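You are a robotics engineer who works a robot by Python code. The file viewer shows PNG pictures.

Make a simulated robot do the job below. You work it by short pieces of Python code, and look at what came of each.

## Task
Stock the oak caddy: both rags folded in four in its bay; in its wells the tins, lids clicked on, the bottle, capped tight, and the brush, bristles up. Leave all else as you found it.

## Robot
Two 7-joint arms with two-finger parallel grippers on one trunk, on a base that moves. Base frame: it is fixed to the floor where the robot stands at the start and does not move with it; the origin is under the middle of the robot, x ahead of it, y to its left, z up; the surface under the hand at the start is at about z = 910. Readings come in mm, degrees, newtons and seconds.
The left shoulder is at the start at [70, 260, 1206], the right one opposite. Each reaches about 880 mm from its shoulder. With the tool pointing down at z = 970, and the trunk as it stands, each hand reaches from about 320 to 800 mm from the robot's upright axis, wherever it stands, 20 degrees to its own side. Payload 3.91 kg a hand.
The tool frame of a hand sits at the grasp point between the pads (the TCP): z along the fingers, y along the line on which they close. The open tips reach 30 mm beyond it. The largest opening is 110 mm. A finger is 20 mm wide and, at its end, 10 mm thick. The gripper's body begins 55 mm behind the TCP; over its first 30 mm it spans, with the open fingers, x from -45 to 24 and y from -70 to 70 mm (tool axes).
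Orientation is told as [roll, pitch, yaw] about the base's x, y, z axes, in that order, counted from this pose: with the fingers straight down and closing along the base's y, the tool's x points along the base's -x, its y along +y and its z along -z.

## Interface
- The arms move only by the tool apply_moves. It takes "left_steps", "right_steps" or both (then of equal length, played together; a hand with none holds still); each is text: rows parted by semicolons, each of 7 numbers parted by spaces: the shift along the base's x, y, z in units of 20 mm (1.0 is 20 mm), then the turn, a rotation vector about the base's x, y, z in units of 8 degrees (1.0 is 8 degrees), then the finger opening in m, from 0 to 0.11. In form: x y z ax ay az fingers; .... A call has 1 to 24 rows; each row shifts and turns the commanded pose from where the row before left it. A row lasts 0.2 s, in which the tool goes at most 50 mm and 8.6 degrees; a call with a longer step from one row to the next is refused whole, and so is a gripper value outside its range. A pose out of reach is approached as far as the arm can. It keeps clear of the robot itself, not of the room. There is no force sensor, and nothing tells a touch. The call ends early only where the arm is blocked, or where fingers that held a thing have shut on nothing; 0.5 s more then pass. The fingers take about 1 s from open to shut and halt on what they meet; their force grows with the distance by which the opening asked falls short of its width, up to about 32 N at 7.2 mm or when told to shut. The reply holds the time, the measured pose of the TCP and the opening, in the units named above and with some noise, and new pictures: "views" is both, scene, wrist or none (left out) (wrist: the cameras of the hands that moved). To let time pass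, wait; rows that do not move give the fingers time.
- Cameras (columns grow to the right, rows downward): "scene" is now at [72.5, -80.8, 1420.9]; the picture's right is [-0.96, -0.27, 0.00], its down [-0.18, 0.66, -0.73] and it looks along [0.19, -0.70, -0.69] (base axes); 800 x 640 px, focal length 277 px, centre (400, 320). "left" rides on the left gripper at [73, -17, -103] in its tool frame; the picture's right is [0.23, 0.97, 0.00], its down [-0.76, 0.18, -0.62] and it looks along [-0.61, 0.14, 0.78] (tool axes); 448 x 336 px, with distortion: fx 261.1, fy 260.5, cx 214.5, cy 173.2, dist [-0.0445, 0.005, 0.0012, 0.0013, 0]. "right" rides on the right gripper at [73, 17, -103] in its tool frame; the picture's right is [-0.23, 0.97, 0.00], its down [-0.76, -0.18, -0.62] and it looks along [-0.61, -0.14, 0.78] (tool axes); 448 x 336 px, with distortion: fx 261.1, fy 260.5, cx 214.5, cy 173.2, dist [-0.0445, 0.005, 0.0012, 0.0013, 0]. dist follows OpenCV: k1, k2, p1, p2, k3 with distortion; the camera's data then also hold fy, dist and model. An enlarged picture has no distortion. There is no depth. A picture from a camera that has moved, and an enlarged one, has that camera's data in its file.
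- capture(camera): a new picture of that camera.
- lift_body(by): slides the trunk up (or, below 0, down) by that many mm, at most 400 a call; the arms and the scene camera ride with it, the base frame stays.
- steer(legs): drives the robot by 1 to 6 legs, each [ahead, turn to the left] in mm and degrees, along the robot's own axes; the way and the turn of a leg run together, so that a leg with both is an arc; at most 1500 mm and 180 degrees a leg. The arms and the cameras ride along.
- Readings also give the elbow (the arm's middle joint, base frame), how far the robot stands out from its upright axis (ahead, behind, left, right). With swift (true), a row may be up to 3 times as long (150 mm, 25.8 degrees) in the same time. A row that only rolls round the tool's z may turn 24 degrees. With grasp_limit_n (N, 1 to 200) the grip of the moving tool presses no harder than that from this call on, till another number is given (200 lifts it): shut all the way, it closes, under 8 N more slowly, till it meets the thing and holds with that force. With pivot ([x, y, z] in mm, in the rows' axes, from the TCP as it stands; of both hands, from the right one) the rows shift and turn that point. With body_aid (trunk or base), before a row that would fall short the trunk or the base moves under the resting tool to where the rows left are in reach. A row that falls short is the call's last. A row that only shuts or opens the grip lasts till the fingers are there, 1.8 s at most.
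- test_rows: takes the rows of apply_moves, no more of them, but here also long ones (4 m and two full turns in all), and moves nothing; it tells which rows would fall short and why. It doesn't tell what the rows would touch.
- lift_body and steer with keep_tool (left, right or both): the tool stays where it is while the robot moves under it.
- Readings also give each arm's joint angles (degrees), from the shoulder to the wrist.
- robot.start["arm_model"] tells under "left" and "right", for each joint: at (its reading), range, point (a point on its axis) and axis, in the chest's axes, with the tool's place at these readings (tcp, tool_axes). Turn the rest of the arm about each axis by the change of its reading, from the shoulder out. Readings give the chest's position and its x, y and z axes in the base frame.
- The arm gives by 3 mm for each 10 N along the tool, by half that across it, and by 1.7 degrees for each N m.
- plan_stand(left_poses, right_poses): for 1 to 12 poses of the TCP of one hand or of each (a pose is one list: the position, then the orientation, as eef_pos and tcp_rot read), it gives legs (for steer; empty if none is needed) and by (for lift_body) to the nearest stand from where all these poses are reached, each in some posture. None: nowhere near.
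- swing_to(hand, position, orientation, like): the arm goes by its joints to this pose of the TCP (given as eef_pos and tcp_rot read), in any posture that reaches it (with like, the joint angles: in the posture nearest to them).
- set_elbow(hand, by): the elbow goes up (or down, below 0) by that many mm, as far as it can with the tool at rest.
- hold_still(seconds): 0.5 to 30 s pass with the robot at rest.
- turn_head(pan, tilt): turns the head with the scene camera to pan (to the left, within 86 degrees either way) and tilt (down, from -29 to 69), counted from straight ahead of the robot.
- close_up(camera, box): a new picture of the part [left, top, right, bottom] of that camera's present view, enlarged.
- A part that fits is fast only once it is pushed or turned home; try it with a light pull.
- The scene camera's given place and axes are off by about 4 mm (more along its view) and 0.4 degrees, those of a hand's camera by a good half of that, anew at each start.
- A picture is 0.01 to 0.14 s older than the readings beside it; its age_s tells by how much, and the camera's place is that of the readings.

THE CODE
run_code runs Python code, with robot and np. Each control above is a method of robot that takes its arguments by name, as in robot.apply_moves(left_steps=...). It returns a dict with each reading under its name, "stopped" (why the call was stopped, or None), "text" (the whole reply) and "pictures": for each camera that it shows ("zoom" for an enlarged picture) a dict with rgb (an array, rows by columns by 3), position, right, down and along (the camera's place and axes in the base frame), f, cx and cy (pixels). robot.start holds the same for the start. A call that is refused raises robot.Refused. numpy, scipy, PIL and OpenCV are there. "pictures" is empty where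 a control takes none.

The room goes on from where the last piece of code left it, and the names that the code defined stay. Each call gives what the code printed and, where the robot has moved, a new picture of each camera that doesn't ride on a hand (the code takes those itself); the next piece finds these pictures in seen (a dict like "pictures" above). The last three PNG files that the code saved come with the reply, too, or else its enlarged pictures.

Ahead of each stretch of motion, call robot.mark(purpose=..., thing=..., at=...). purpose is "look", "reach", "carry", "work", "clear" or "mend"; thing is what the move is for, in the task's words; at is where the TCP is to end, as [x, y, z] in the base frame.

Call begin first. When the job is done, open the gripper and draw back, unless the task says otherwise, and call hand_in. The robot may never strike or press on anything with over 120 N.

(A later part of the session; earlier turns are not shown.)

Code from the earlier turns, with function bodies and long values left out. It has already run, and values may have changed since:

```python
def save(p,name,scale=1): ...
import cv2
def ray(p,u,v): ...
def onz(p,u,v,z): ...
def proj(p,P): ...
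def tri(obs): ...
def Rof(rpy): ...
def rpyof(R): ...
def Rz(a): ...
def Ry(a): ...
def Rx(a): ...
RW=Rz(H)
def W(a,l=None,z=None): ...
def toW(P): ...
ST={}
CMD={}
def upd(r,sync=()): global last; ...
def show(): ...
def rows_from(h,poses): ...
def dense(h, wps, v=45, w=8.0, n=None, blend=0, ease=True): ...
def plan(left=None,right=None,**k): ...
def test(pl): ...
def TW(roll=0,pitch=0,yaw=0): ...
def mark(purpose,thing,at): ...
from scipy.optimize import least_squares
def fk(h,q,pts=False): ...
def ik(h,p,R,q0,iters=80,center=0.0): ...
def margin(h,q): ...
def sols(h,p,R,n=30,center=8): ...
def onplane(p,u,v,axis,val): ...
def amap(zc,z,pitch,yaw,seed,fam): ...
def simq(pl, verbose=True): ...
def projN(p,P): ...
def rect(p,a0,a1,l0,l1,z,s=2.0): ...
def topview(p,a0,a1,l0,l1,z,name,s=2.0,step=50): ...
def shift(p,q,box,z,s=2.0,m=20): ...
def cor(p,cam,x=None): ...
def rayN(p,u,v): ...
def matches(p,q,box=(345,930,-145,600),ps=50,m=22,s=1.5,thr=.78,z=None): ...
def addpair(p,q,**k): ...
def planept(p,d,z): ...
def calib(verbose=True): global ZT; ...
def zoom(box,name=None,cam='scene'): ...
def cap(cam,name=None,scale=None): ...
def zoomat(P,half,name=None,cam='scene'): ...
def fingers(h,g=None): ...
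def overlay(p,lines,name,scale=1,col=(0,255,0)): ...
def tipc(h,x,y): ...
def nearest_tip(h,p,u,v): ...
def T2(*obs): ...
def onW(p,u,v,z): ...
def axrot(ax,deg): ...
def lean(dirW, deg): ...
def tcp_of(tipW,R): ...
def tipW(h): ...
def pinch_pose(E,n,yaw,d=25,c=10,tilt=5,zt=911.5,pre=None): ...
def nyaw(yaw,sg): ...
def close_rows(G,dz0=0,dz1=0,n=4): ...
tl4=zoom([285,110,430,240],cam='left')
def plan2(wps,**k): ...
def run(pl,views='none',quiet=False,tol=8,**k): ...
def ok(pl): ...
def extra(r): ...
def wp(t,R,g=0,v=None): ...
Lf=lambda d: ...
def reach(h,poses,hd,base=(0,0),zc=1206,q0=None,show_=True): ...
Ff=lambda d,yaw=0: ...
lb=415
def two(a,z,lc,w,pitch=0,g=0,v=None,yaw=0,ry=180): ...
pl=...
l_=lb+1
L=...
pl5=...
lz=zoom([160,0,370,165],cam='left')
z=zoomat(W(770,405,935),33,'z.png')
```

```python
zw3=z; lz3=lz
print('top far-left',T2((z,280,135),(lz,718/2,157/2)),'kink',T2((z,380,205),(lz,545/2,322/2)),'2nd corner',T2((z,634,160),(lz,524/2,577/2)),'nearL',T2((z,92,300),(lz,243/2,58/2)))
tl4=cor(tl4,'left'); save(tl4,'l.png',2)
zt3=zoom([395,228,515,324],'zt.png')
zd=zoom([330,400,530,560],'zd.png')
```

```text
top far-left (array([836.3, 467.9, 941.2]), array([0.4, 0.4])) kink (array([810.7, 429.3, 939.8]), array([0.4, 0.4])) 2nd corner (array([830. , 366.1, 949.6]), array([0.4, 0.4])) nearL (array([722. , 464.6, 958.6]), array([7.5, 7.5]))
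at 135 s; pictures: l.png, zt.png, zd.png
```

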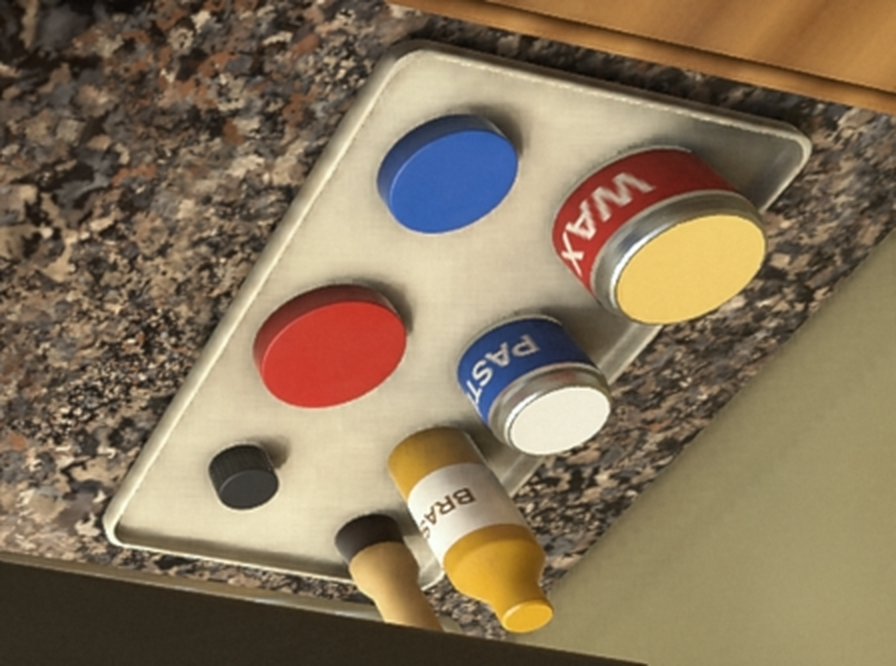

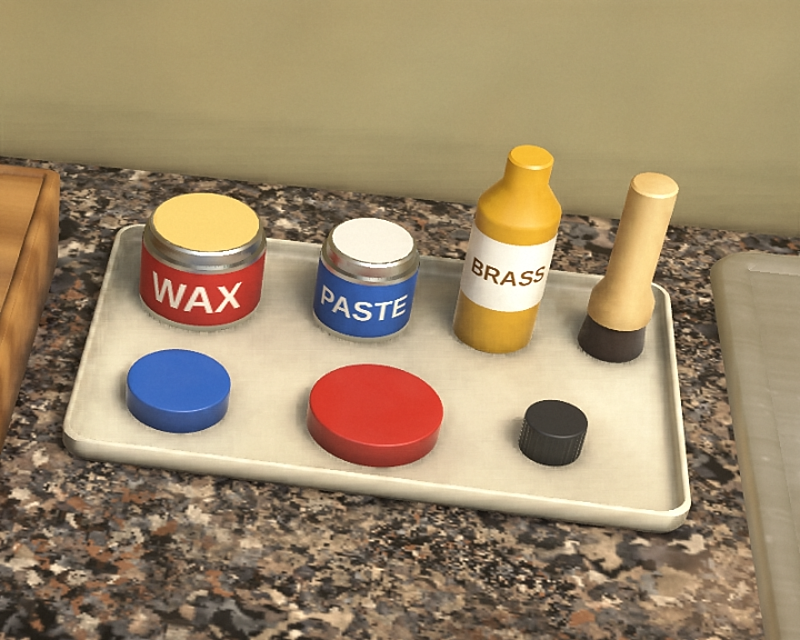

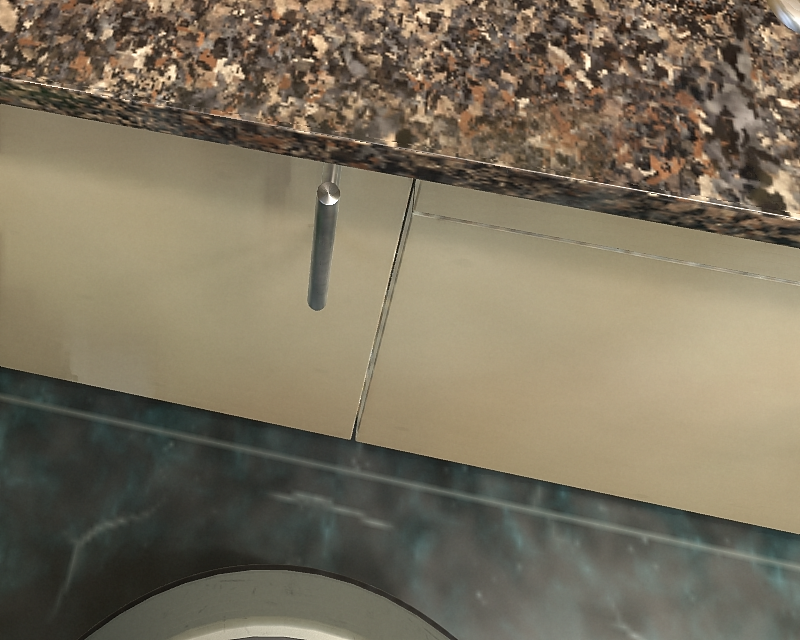

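```python
from scipy.ndimage import map_coordinates, gaussian_filter
def circ(c,r,n=48,a0=0,a1=360):
    t=np.radians(np.linspace(a0,a1,n)); return (np.stack([c[0]+r*np.cos(t),c[1]+r*np.sin(t),np.full_like(t,c[2])],-1))@RW.T
def edgepts(p,c,r,span=2.5,a0=0,a1=360,n=60,minG=6):
    lab=gaussian_filter(cv2.cvtColor(p['rgb'],cv2.COLOR_RGB2LAB).astype('f4'),(.8,.8,0)); out=[]
    ds=np.linspace(-span,span,41)
    for t in np.radians(np.linspace(a0,a1,n,endpoint=False)):
        P=np.stack([c[0]+(r+ds)*np.cos(t),c[1]+(r+ds)*np.sin(t),np.full_like(ds,c[2])],-1)@RW.T
        u,v=projN(p,P)
        if u.min()<1 or v.min()<1 or u.max()>lab.shape[1]-1 or v.max()>lab.shape[0]-1: continue
        val=np.stack([map_coordinates(lab[...,k],[v-.5,u-.5],order=1) for k in range(3)],-1)
        st=np.hypot(u[1]-u[0],v[1]-v[0]); g=np.linalg.norm(val[2:]-val[:-2],axis=1)/(2*st); k=g.argmax()
        if g[k]<minG or k in(0,len(g)-1): continue
        w=np.maximum(g-0.6*g[k],0)*(np.abs(np.arange(len(g))-k)*st<2); kk=(w*np.arange(len(g))).sum()/w.sum()+1
        out.append((np.interp(kk,np.arange(41),u),np.interp(kk,np.arange(41),v)))
    return np.array(out)
def fitcircle(pics,c,r,span=2.5,fixz=False,fixr=False,iters=3,minG=4,arcs=None):
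    x=np.r_[np.array(c,float),r]
    for it in range(iters):
        E=[]
        for i,p in enumerate(pics):
            a0,a1=arcs[i] if arcs and arcs[i] else (0,360)
            e=edgepts(p,x[:3],x[3],span if it==0 else min(span,1.2),a0,a1,minG=minG)
            if len(e): E.append((p,rayN(p,e[:,0],e[:,1])))
        def res(y):
            o=[np.linalg.norm((planept(p,d,y[2])@RW)[:,:2]-y[:2],axis=1)-y[3] for p,d in E]
            return np.concatenate(o+[[100*(y[2]-c[2])*fixz,100*(y[3]-r)*fixr]])
        s=least_squares(res,x,loss='soft_l1',f_scale=.25); x=s.x
    return x,round(float(np.median(np.abs(s.fun))),2),[len(d) for p,d in E]
IT={}
for n,(u1,v1),(u2,v2),r0 in[('blue',(179,377),(455,181),22),('red',(375,403),(333,358),27),('cap',(556,419),(247,488),13),('wax',(205,220),(690,269),24),('paste',(372,240),(559,419),18),('bottle',(531,157),(527,616),9)]:
    P,res=T2((zt3,u1,v1),(tl4,u2/2,v2/2)); x,m,k=fitcircle([zt3,tl4],P,r0,span=3); IT[n]=x; print(n,P,res,'fit',x,m,k)
overlay(zt3,[circ(x[:3],x[3]) for x in IT.values()],'a.png',2)
overlay(tl4,[circ(x[:3],x[3]) for x in IT.values()],'b.png',3)
print('door bottom',[onplane(zd,355,440,2,zz) for zz in(80,100,130)],'door top',[onplane(zd,414,213,0,aa) for aa in(355,365,375)])
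print('base rim',[onplane(zd,280,565,2,zz) for zz in(0,100,200)])
```

```text
blue [773.4  83.5 925.8] [0.9 0.9] fit [772.4  82.9 925.7  22.3] 0.16 [60, 57]
red [771.7  -1.5 927.4] [0. 0.] fit [772.7  -2.1 925.8  28.3] 0.17 [59, 58]
cap [772.4 -76.5 929.7] [0.6 0.6] fit [773.1 -76.8 929.8  12.8] 0.29 [56, 57]
wax [851.9  84.1 956. ] [0.6 0.6] fit [852.5  83.4 955.4  24.1] 0.15 [59, 56]
paste [852.8   8.9 955.1] [0.5 0.5] fit [853.1   8.4 955.4  18. ] 0.09 [58, 57]
bottle [ 852.8  -51.4 1004.5] [0.4 0.4] fit [ 852.3  -51.6 1004.8    9.5] 0.26 [58, 58]
door bottom [array([402.5, -11.7,  80. ]), array([398.4, -11.1, 100. ]), array([392.3, -10.2, 130. ])] door top [array([355. ,  -5.4, 818.9]), array([365. ,  -6.9, 792.4]), array([375. ,  -8.4, 765.8])]
base rim [array([299.7,  44.8,   0. ]), array([287.8,  43.6, 100. ]), array([275.8,  42.5, 200. ])]
at 135 s; pictures: a.png, b.png
```

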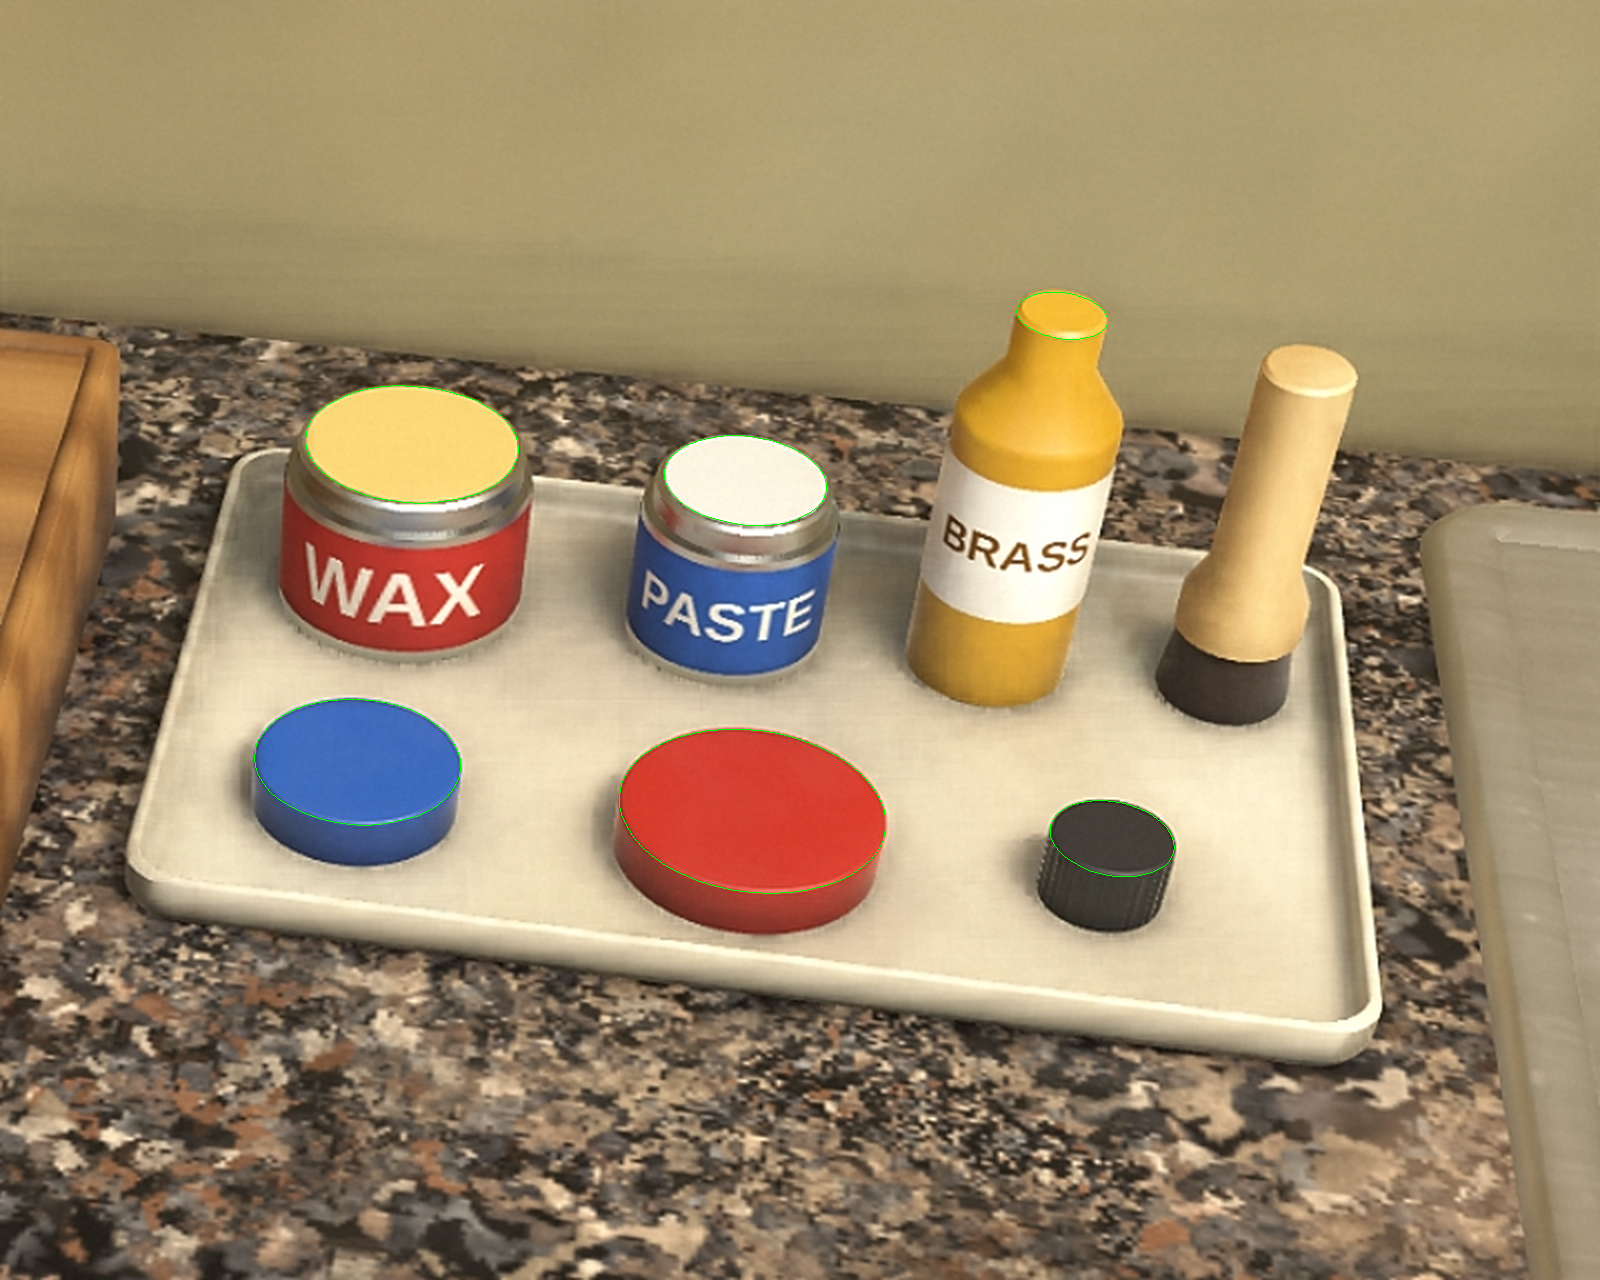

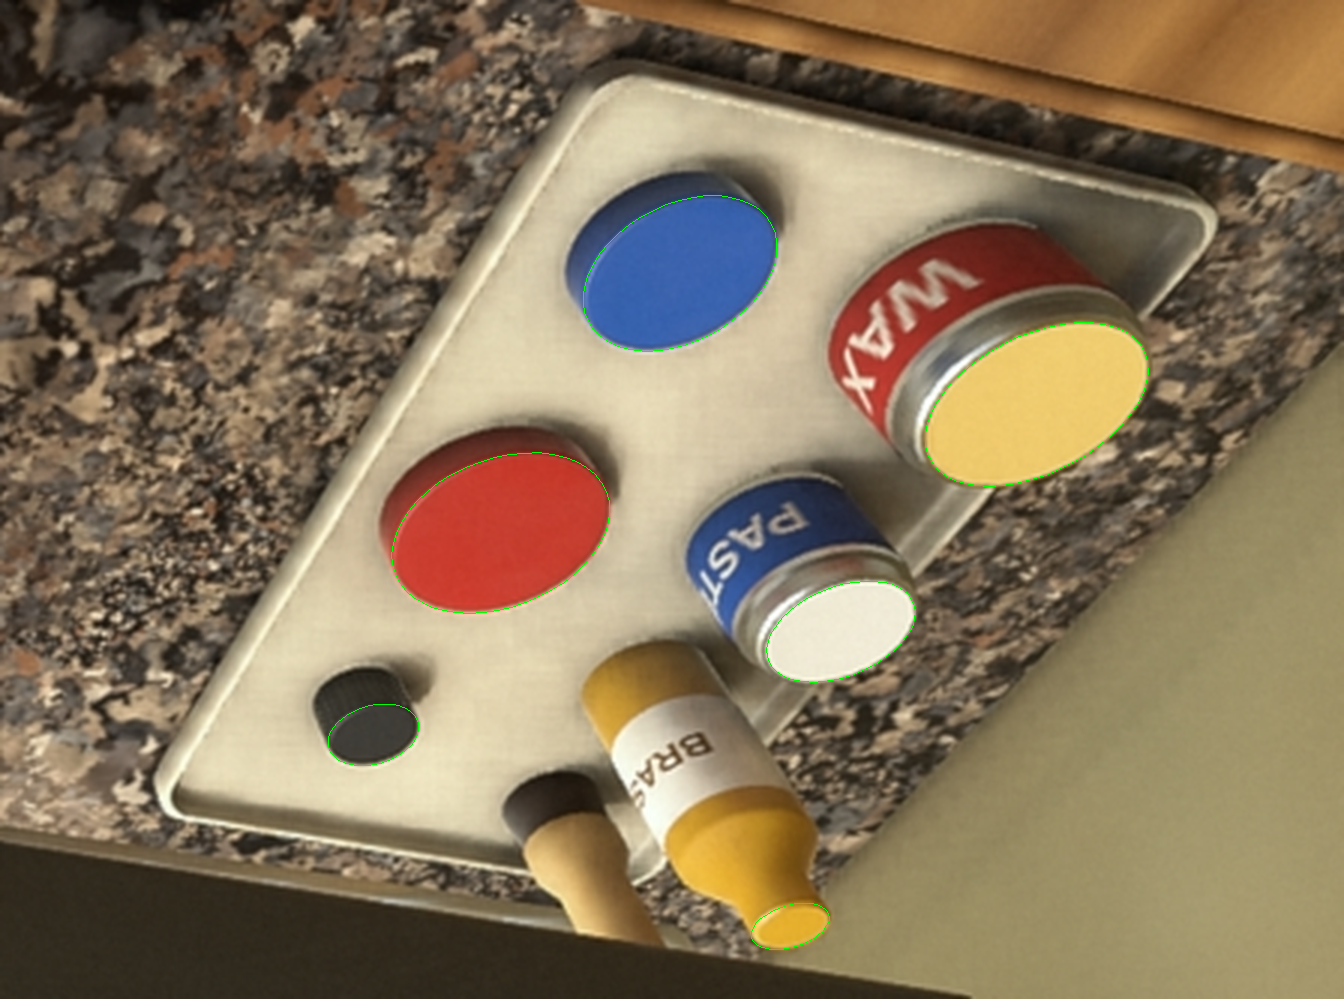

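```python
def slack(h,p,R,hd,base,zc,q0):
    Rc=RW@Rz(hd); C=W(base[0],base[1],zc)
    q,e,er=ik(h,Rc.T@(p-C),Rc.T@R,q0,iters=60,center=6)
    m=margin(h,q); return (round(float(m.min())) if e<1.5 and er<.7 else -round(e)),q
V=TW(0,0,-90)
def side(bear,ln,yaw=180): return Rz(bear)@lean((1,0),ln)@TW(0,0,yaw)
LP=dict(paste=(W(853,8,976),V),pasteUp=(W(853,8,1020),V),wax=(W(852,83,976),V),red=(W(773,-2,945),V),cap=(W(773,-77,947),V),wellB=(W(825,278,1075),V),wellT=(W(737,277,1010),V),wellBr=(W(826,200,1060),V),rag=(W(815,400,958),V),scr=(W(730,-20,1050),V))
RP=dict(bot=(W(852,-52,957),side(12,80)),brush=(W(852,-104,985),side(8,70)),hold=(W(730,-20,980),side(25,80)))
qL=np.array([100,30,-120,50,-70,25,40.]);qR=np.array([80,10,-90,50,-20,-20,0.])
print(list(LP),list(RP))
for base in[(90,0),(90,-35)]:
  for hd in(-16,-21,-26):
    for zc in(1206,1260):
        print(base,hd,zc,[slack('left',p,R,hd,base,zc,qL)[0] for p,R in LP.values()],[slack('right',p,R,hd,base,zc,qR)[0] for p,R in RP.values()])
```

```text
['paste', 'pasteUp', 'wax', 'red', 'cap', 'wellB', 'wellT', 'wellBr', 'rag', 'scr'] ['bot', 'brush', 'hold']
(90, 0) -16 1206 [-27, -31, 1, 12, 15, 3, 7, 6, 6, 13] [15, 21, 28]
(90, 0) -16 1260 [-26, -27, 2, 13, 15, 5, 9, 8, 9, 13] [10, 19, 26]
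(90, 0) -21 1206 [1, -11, 9, 13, 12, 2, 4, 5, 4, 12] [6, 13, 22]
(90, 0) -21 1260 [2, 1, 11, 13, 12, 4, 7, 7, 8, 13] [-14, 10, 20]
(90, 0) -26 1206 [9, 9, 8, 12, 12, 1, 1, 3, 2, 12] [-20, 4, 16]
(90, 0) -26 1260 [11, 9, 10, 13, 13, 2, 3, 5, 7, 13] [-37, -8, 14]
(90, -35) -16 1206 [-17, -21, 6, 12, 12, 2, 5, 5, 6, 13] [9, 17, 23]
(90, -35) -16 1260 [-16, -16, 9, 13, 12, 4, 8, 7, 10, 13] [4, 15, 22]
(90, -35) -21 1206 [10, 4, 8, 12, 12, 1, 2, 4, 4, 12] [-7, 8, 17]
(90, -35) -21 1260 [13, 11, 10, 14, 13, 3, 5, 6, 8, 13] [-25, 5, 16]
(90, -35) -26 1206 [9, 7, 8, 12, 12, 1, 1, 2, 1, 11] [-55, -24, 11]
(90, -35) -26 1260 [10, 9, 10, 13, 13, 1, 1, 4, 7, 12] [-50, -30, 10]
at 135 s; pictures: none, as the robot has not moved
```

```python
reach('left',[(ST['left']['p'],ST['left']['R'])],-21.5,(91,-6),1206)
mark('reach','white rag, tins (nearer stand)',ST['left']['p'])
r=robot.steer(legs=[[93,-35.3]],keep_tool='left'); upd(r,('left','right')); print(extra(r),r['stopped'])
r=robot.lift_body(by=45,keep_tool='left'); upd(r,('left','right')); print(extra(r),r['stopped'])
r=robot.turn_head(pan=22,tilt=45); upd(r); show()
```

```text
left hd -21.5 (91, -6) 1206
   [ 150.   88. -140.  108.  -80.  -11.   40.] e25 m4
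['cut short: leg 1'] None
[] None
left W [ 702.5  411.9 1025.4] rpyW [ 24.    0.  -90.4] gap 35.1 err [-0.2  0.1  0.4] q [104.4, 81.6, -102.5, 106.3, -72.8, -13.1, 39.2] elbW [ 410.6  555.9 1267. ]
right W [ 378.3 -379.  1105. ] rpyW [-0.1 -0.1 79.2] gap 48.8 err [-0.2 -0.   0.2] q [127.1, 42.8, -113.9, 135.2, -72.6, 20.4, 83.8] elbW [ 235.5 -568.  1421. ]
t 142.5 base [-9.6, -78.3, -112.6] chestW [  79.5   -1.8 1252.1] stopped None
at 142 s; pictures: scene
```

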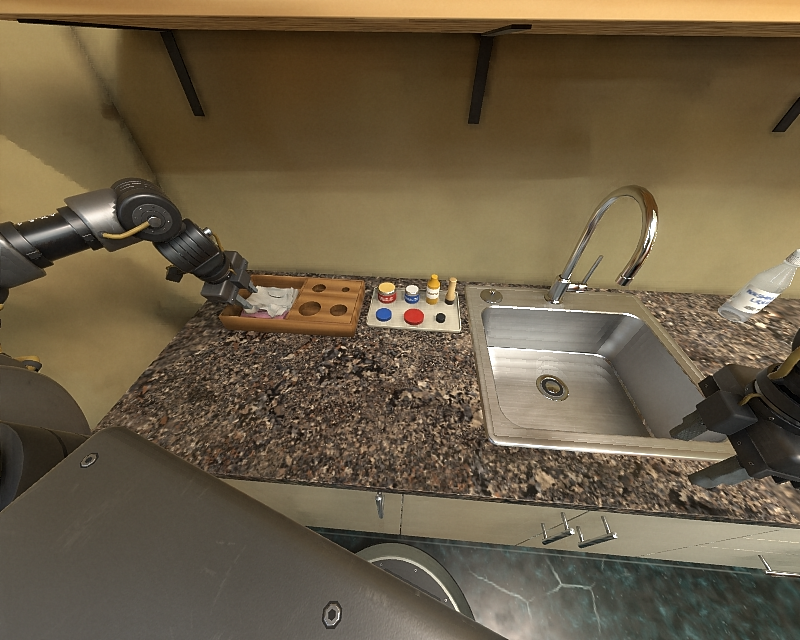

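```python
def here():
    c=toW(last['chest position']); x=toW(last['chest axes'][0]); return np.degrees(np.arctan2(x[1],x[0])),(c[0],c[1]),c[2]
hd,base,zc=here(); print(hd,base,zc)
print(list(LP),[slack('left',p,R,hd,base,zc,qL)[0] for p,R in LP.values()],[slack('right',p,R,hd,base,zc,qR)[0] for p,R in RP.values()])
zb=zoomat(W(780,410,935),45,'z0.png')
CMD['left']['g']=35
pl=plan(left=[wp((772,404,975),Ff(17),0),wp((776,402,938),Ff(15),0),wp((777,402,925.5),Ff(15),0,8)],v=22,blend=.6)
if ok(pl):
    mark('work','white rag (smooth)',pl['left'][-1][0]); run(pl); print(tipW('left'))
    pl5=cap('left','l.png'); z=zoomat(W(780,410,935),45,'z.png')
```

```text
-16.895093808753852 (np.float64(79.53724974469722), np.float64(-1.7849098155537848)) 1252.0999999999997
['paste', 'pasteUp', 'wax', 'red', 'cap', 'wellB', 'wellT', 'wellBr', 'rag', 'scr'] [-29, -30, -9, 12, 12, 5, 8, 7, 9, 13] [6, 16, 24]
every row is in reach
left W [768.8 401.7 955.5] rpyW [ 14.9  -0.1 -90. ] gap 0.0 err [-0.4 -0.3  1. ] q [95.2, 66.4, -107.1, 80.6, -65.3, -3.6, 31.3] elbW [ 490.8  495.3 1260. ]
right W [ 378.2 -379.2 1105. ] rpyW [-0.1 -0.2 79.2] gap 48.8 err [-0.3 -0.2  0.2] q [127.0, 42.8, -113.9, 135.2, -72.6, 20.2, 83.8] elbW [ 236.5 -567.9 1422. ]
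t 144.4 base [-9.6, -78.3, -112.6] chestW [  79.4   -2.  1252.8] stopped None
[776.5 401.7 926.5]
at 145 s; pictures: scene, z0.png, l.png, z.png
```

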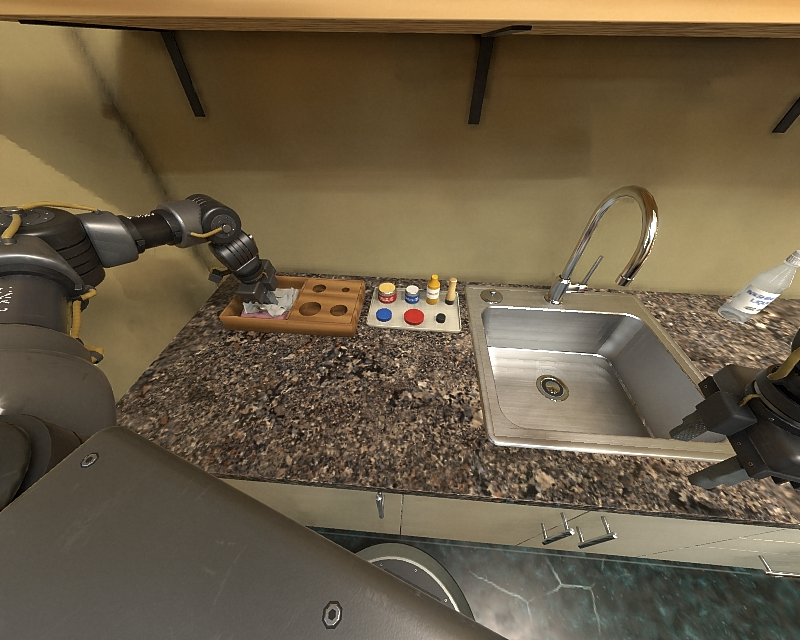

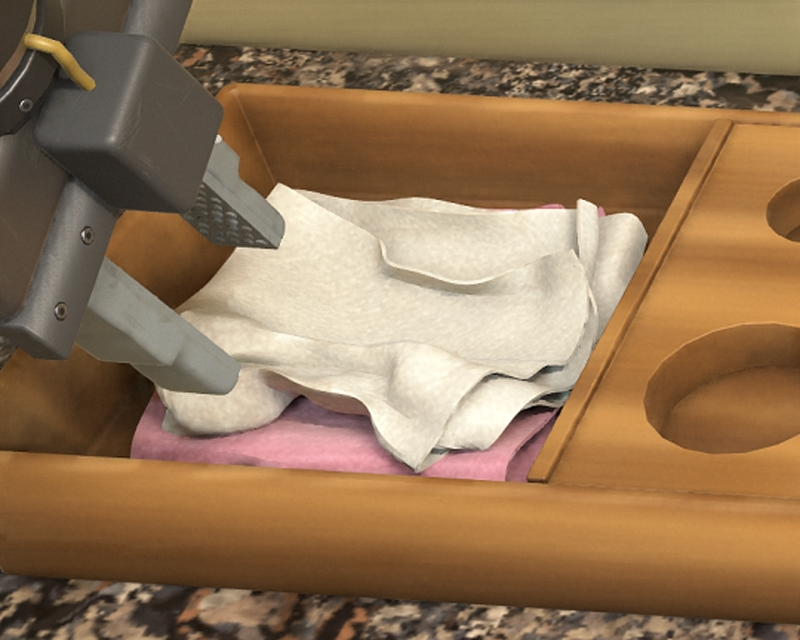

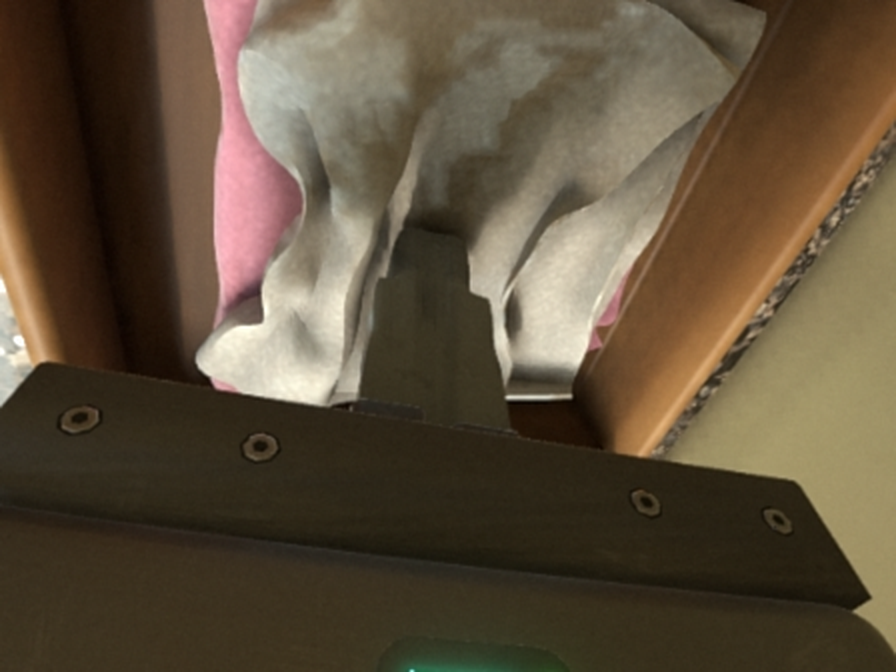

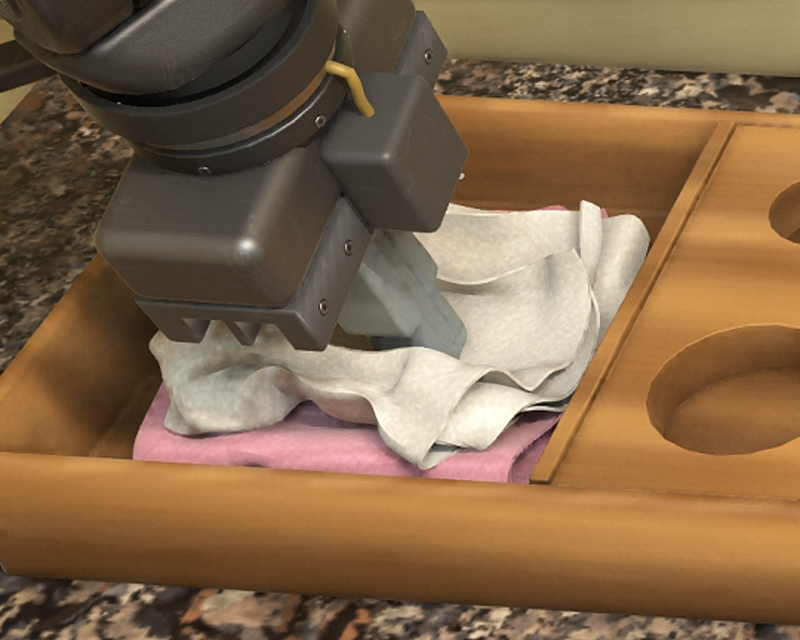

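```python
pl=plan(left=[wp((792,402,925.8),Ff(15),0)],v=6)
run(pl); print(tipW('left'))
pl5=cap('left','l.png'); z=zoomat(W(780,410,935),45,'z.png')
```

```text
left W [784.4 402.3 955.8] rpyW [ 14.9  -0.1 -90. ] gap 0.0 err [0.2 0.3 1. ] q [94.8, 64.1, -107.1, 75.8, -65.0, -2.0, 29.2] elbW [ 500.9  484.2 1260. ]
right W [ 378.3 -379.  1105.1] rpyW [-0.1 -0.1 79.2] gap 48.8 err [-0.2 -0.   0.3] q [127.0, 42.8, -113.9, 135.2, -72.6, 20.2, 83.8] elbW [ 236.5 -567.9 1422. ]
t 145.8 base [-9.6, -78.3, -112.6] chestW [  79.5   -1.8 1252.8] stopped None
[792.2 402.3 926.8]
at 146 s; pictures: scene, l.png, z.png
```

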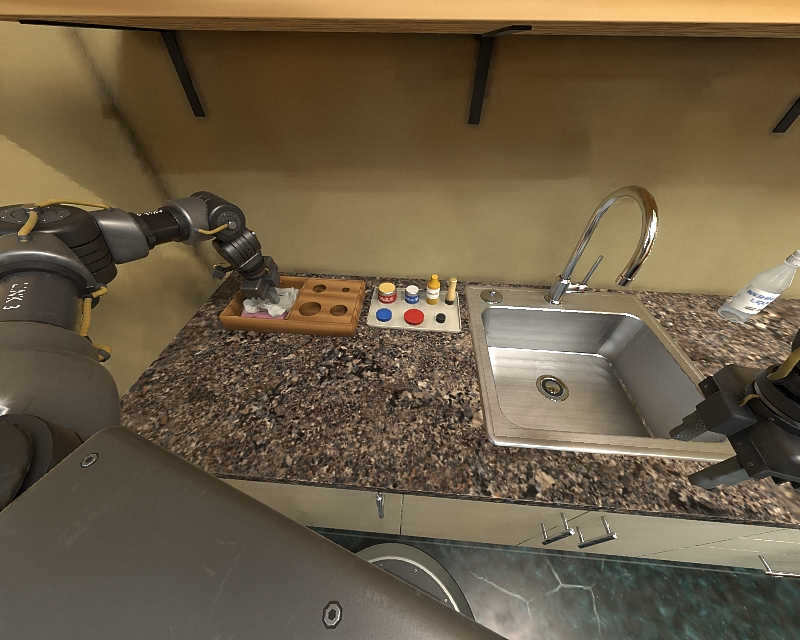

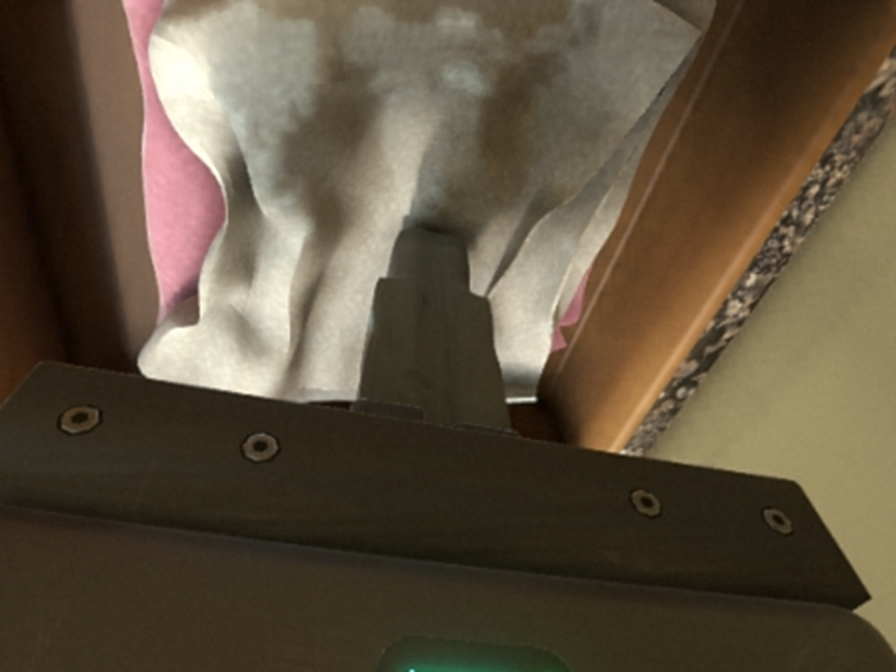

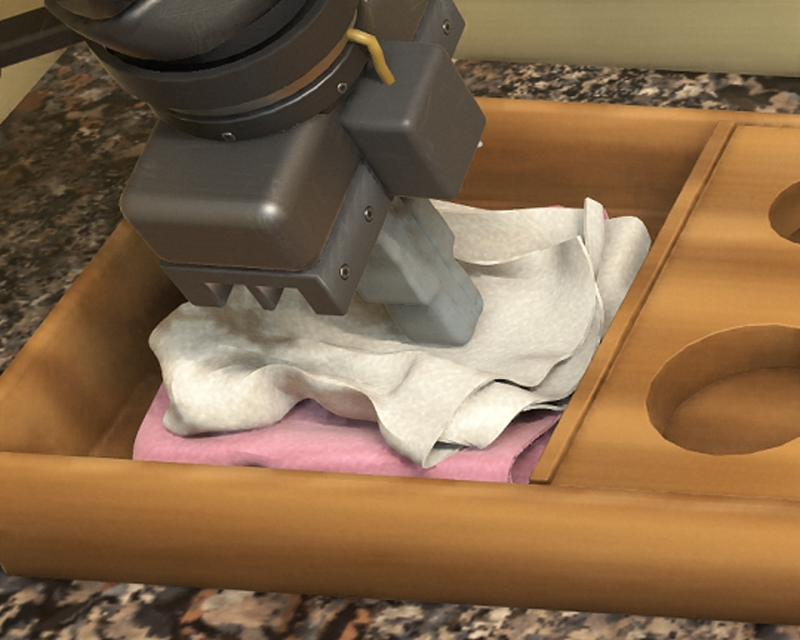

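```python
pl=plan(left=[wp((805,402,926),Ff(15),0)],v=6)
run(pl,quiet=True)
pl=plan(left=[wp((803,402,950),Ff(15),0),wp((765,405,985),Ff(15),0)],v=20,blend=.6)
run(pl)
pl5=cap('left','l.png'); z=zoomat(W(780,410,935),45,'z.png')
```

```text
left W [ 757.4  404.7 1014.4] rpyW [ 14.9  -0.1 -90. ] gap 0.0 err [ 0.2 -0.3  0.4] q [101.9, 68.7, -103.7, 84.5, -75.2, -3.4, 32.4] elbW [ 477.7  506.1 1280. ]
right W [ 378.5 -379.1 1105. ] rpyW [-0.1 -0.1 79.2] gap 48.8 err [ 0.  -0.1  0.2] q [127.0, 42.8, -113.9, 135.2, -72.6, 20.2, 83.8] elbW [ 236.5 -567.9 1422. ]
t 149.2 base [-9.6, -78.3, -112.6] chestW [  79.7   -1.9 1252.8] stopped None
at 149 s; pictures: scene, l.png, z.png
```

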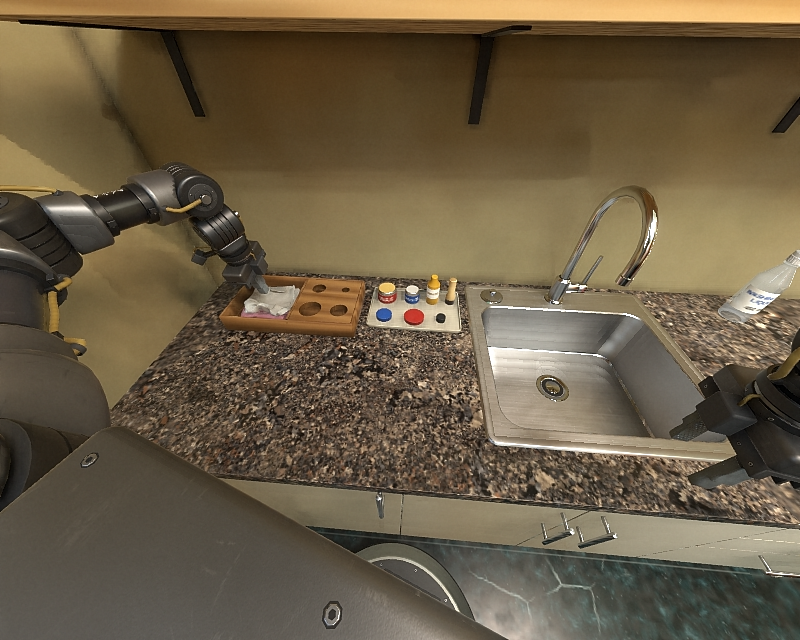

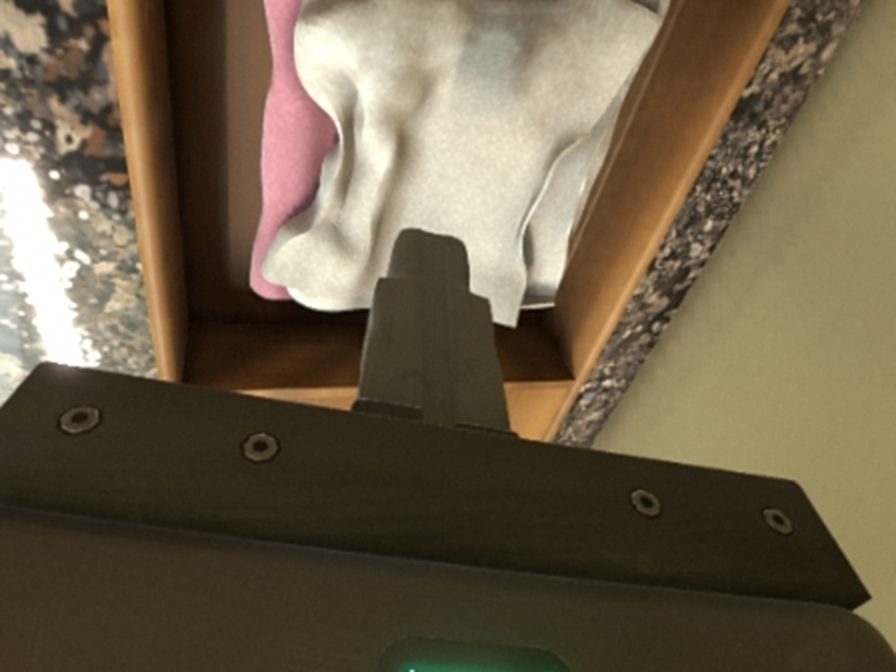

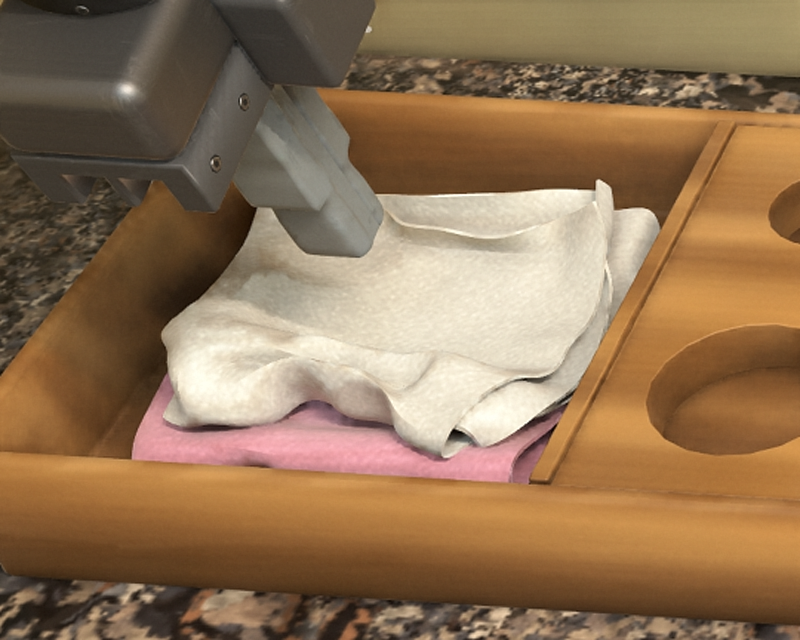

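```python
lz=zoom([115,0,345,172],cam='left'); save(lz,'l.png',2)
z2=zoomat(W(775,410,935),36,'z.png')
def sweep(p,q,box,zs,s=2.0,win=5):
    f=lambda x:(lambda g:cv2.GaussianBlur(g,(0,0),.5*s)-cv2.GaussianBlur(g,(0,0),3*s))(np.log(cv2.cvtColor(x,cv2.COLOR_RGB2GRAY).astype('f4')+10))
    S=[]
    for zz in zs:
        A=f(rect(p,*box,zz,s));B=f(rect(q,*box,zz,s)); g=lambda x:cv2.GaussianBlur(x,(0,0),win*s)
        S.append(g(A*B)/np.sqrt(g(A*A)*g(B*B)+1e-12))
    S=np.array(S); return np.array(zs)[S.argmax(0)],S.max(0)
box=(700,870,335,495); Zm,Cm=sweep(z2,lz,box,np.arange(914,968,1.0))
print('    ',' '.join('%4d'%l for l in range(480,340,-15)))
for a_ in range(855,710,-12):
    print(a_,' '.join(('%4d'%Zm[int((870-a_)*2),int((495-l)*2)] if Cm[int((870-a_)*2),int((495-l)*2)]>.45 else '   .') for l in range(480,340,-15)))
```

```text
480  465  450  435  420  405  390  375  360  345
855    .    .    .  934  961  961  943  941  923  915
843    .    .    .  935  936  939  943  941  945    .
831    .    .    .    .    .  940    .    .    .    .
819  939  939    .    .  940  940    .  964    .    .
807  940  940    .  929    .  928    .    .    .  944
795  941  942  935    .  926  925    .    .    .  944
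783  944  944  920    .    .    .    .    .    .  945
771    .    .    .    .    .  937    .    .    .  949
759  952    .    .    .    .  939    .    .    .  950
747    .  955  955    .    .    .    .    .    .    .
735    .  949  948    .  960  931  922    .    .  932
723    .  949  949  944  928  928  927    .  932    .
711    .  949    .  956  957  941  941    .  931  914
at 149 s; pictures: l.png, z.png
```

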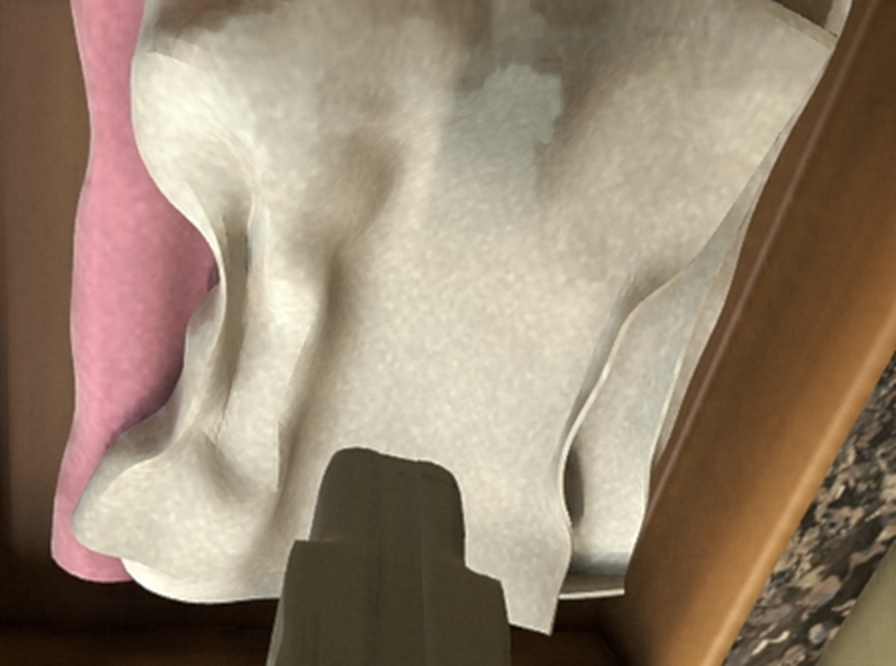

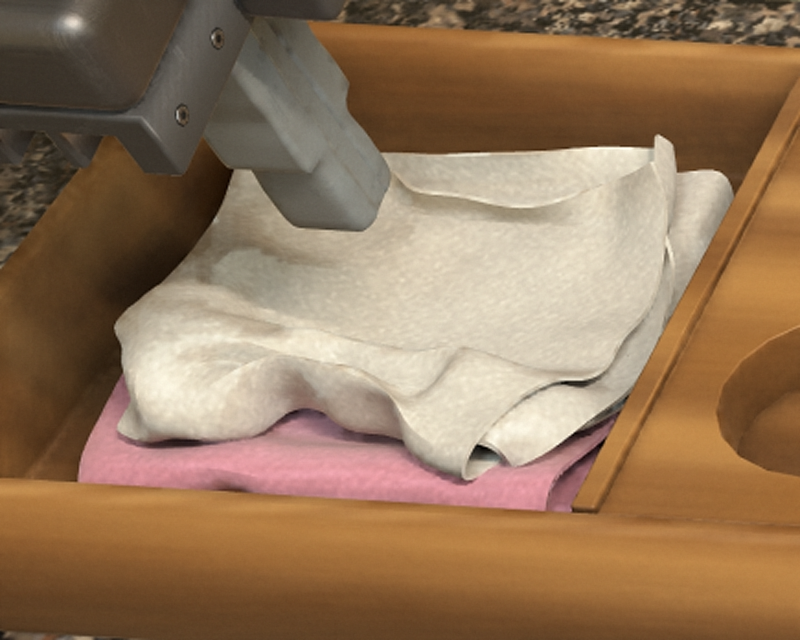

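```python
pl=plan(left=[wp((757,452,968),Ff(8),0),wp((755,452,926),Ff(8),0,12),wp((755,452,926),Ff(8),0),wp((756,450,966),Ff(8),0,20)],v=25)
P=pl['left']; k=int(np.argmin([p[0][2] for p in P])); P.insert(k,wp((755,452,925.5),Ff(8),0)); P.insert(k,wp((755,452,925.5),Ff(8),0))
P+= [wp((757,420,974),Ff(8),0),wp((757,385,972),Ff(8),0)]
if ok(pl):
    mark('work','white rag (pat flat)',P[k][0]); run(pl)
    pl5=cap('left','l.png'); z=zoomat(W(780,410,935),42,'z.png')
```

```text
every row is in reach
left W [ 752.4  384.3 1002.8] rpyW [  7.9   0.  -90.1] gap 0.0 err [-0.4 -0.7  1.1] q [106.5, 62.6, -114.5, 80.9, -74.9, 4.5, 35.0] elbW [ 502.4  479.4 1297. ]
right W [ 378.4 -379.  1105. ] rpyW [-0.1 -0.1 79.2] gap 48.8 err [-0.1 -0.   0.2] q [127.1, 42.8, -113.9, 135.2, -72.6, 20.3, 83.8] elbW [ 236.4 -568.  1421. ]
t 152.4 base [-9.6, -78.3, -112.6] chestW [  79.7   -1.7 1252.4] stopped None
at 152 s; pictures: scene, l.png, z.png
```

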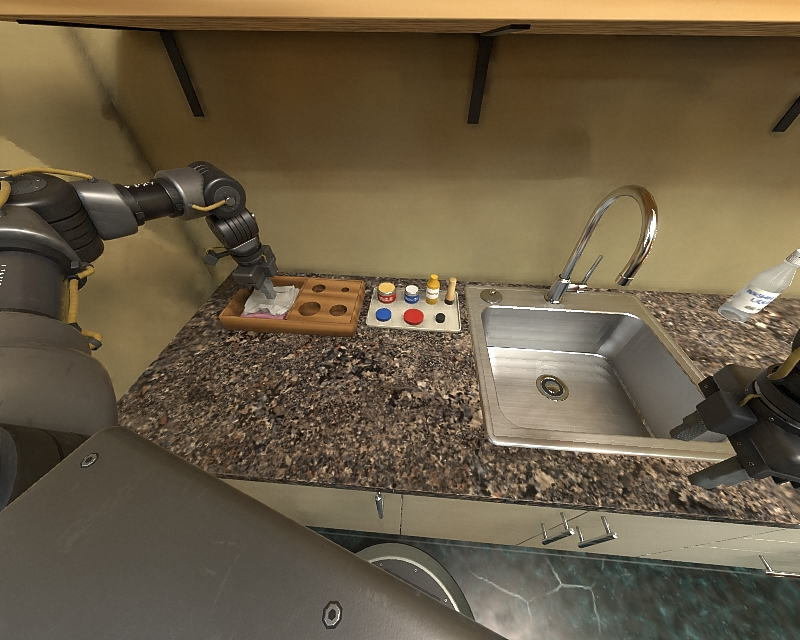

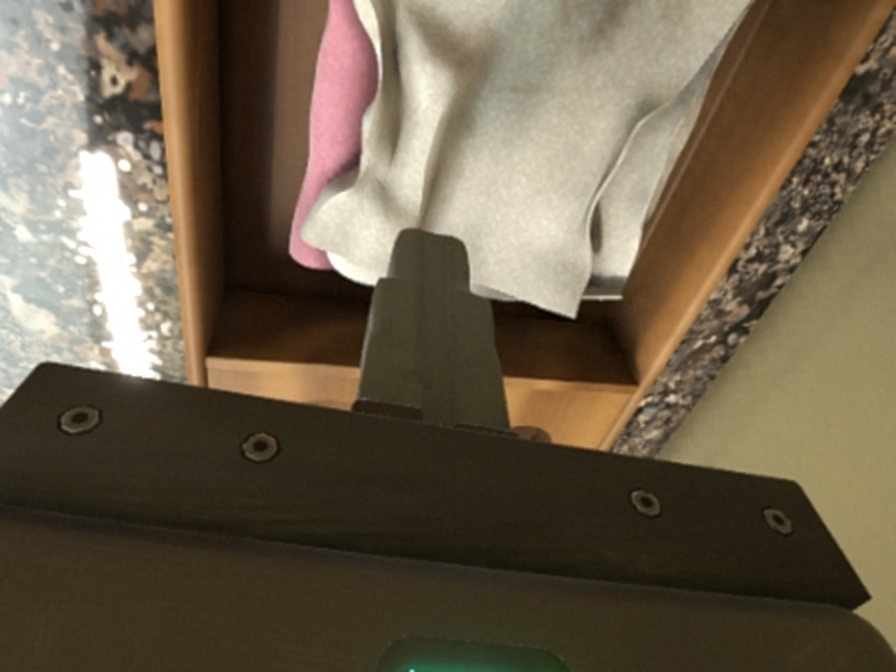

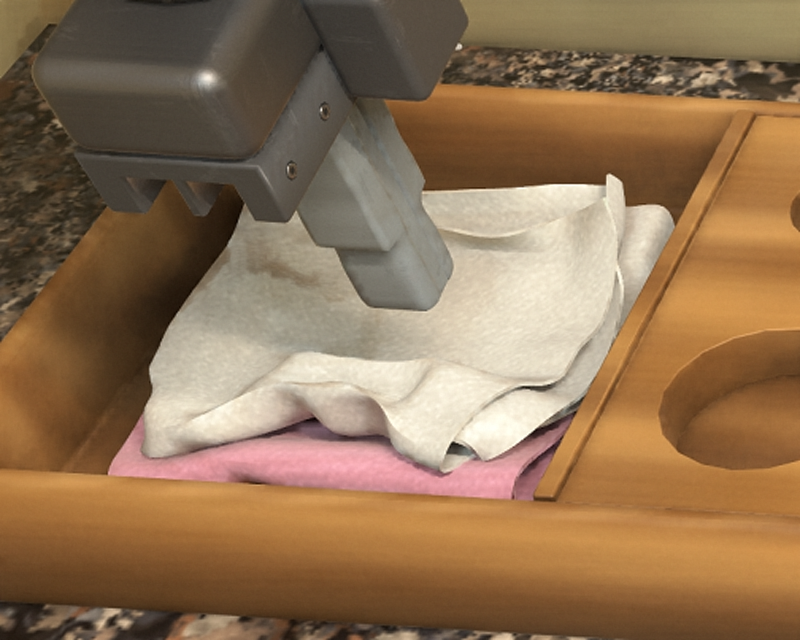

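```python
def pat(a_,l_,ztop=962):
    return [wp((a_,l_,z_),Ff(8),0) for z_ in(ztop-6,944,933,926,925.5,925.5,940,ztop)]
P=[wp((757,404,968),Ff(8),0)]+pat(756,410)+[wp((755,390,966),Ff(8),0)]+pat(753,372)+[wp((753,368,985),Ff(7),0),wp((750,345,1005),Ff(5),0),wp((748,310,1015),Ff(3),10)]
if ok({'left':P}):
    mark('work','white rag (pat flat)',P[-1][0]); run({'left':P})
    z=zoomat(W(780,410,935),42,'z.png'); pl5=cap('left','l.png')
```

```text
every row is in reach
left W [ 745.8  310.  1046. ] rpyW [  3.2  -0.1 -90.1] gap 10.1 err [-0.6  0.   1. ] q [115.4, 52.6, -123.2, 84.3, -76.7, 14.1, 46.3] elbW [ 528.1  431.6 1344. ]
right W [ 378.4 -379.2 1105. ] rpyW [-0.1 -0.2 79.2] gap 48.8 err [-0.1 -0.2  0.2] q [127.2, 42.8, -113.8, 135.1, -72.6, 20.4, 83.8] elbW [ 235.5 -568.  1421. ]
t 157.5 base [-9.6, -78.3, -112.6] chestW [  79.7   -2.1 1251.7] stopped None
at 157 s; pictures: scene, z.png, l.png
```

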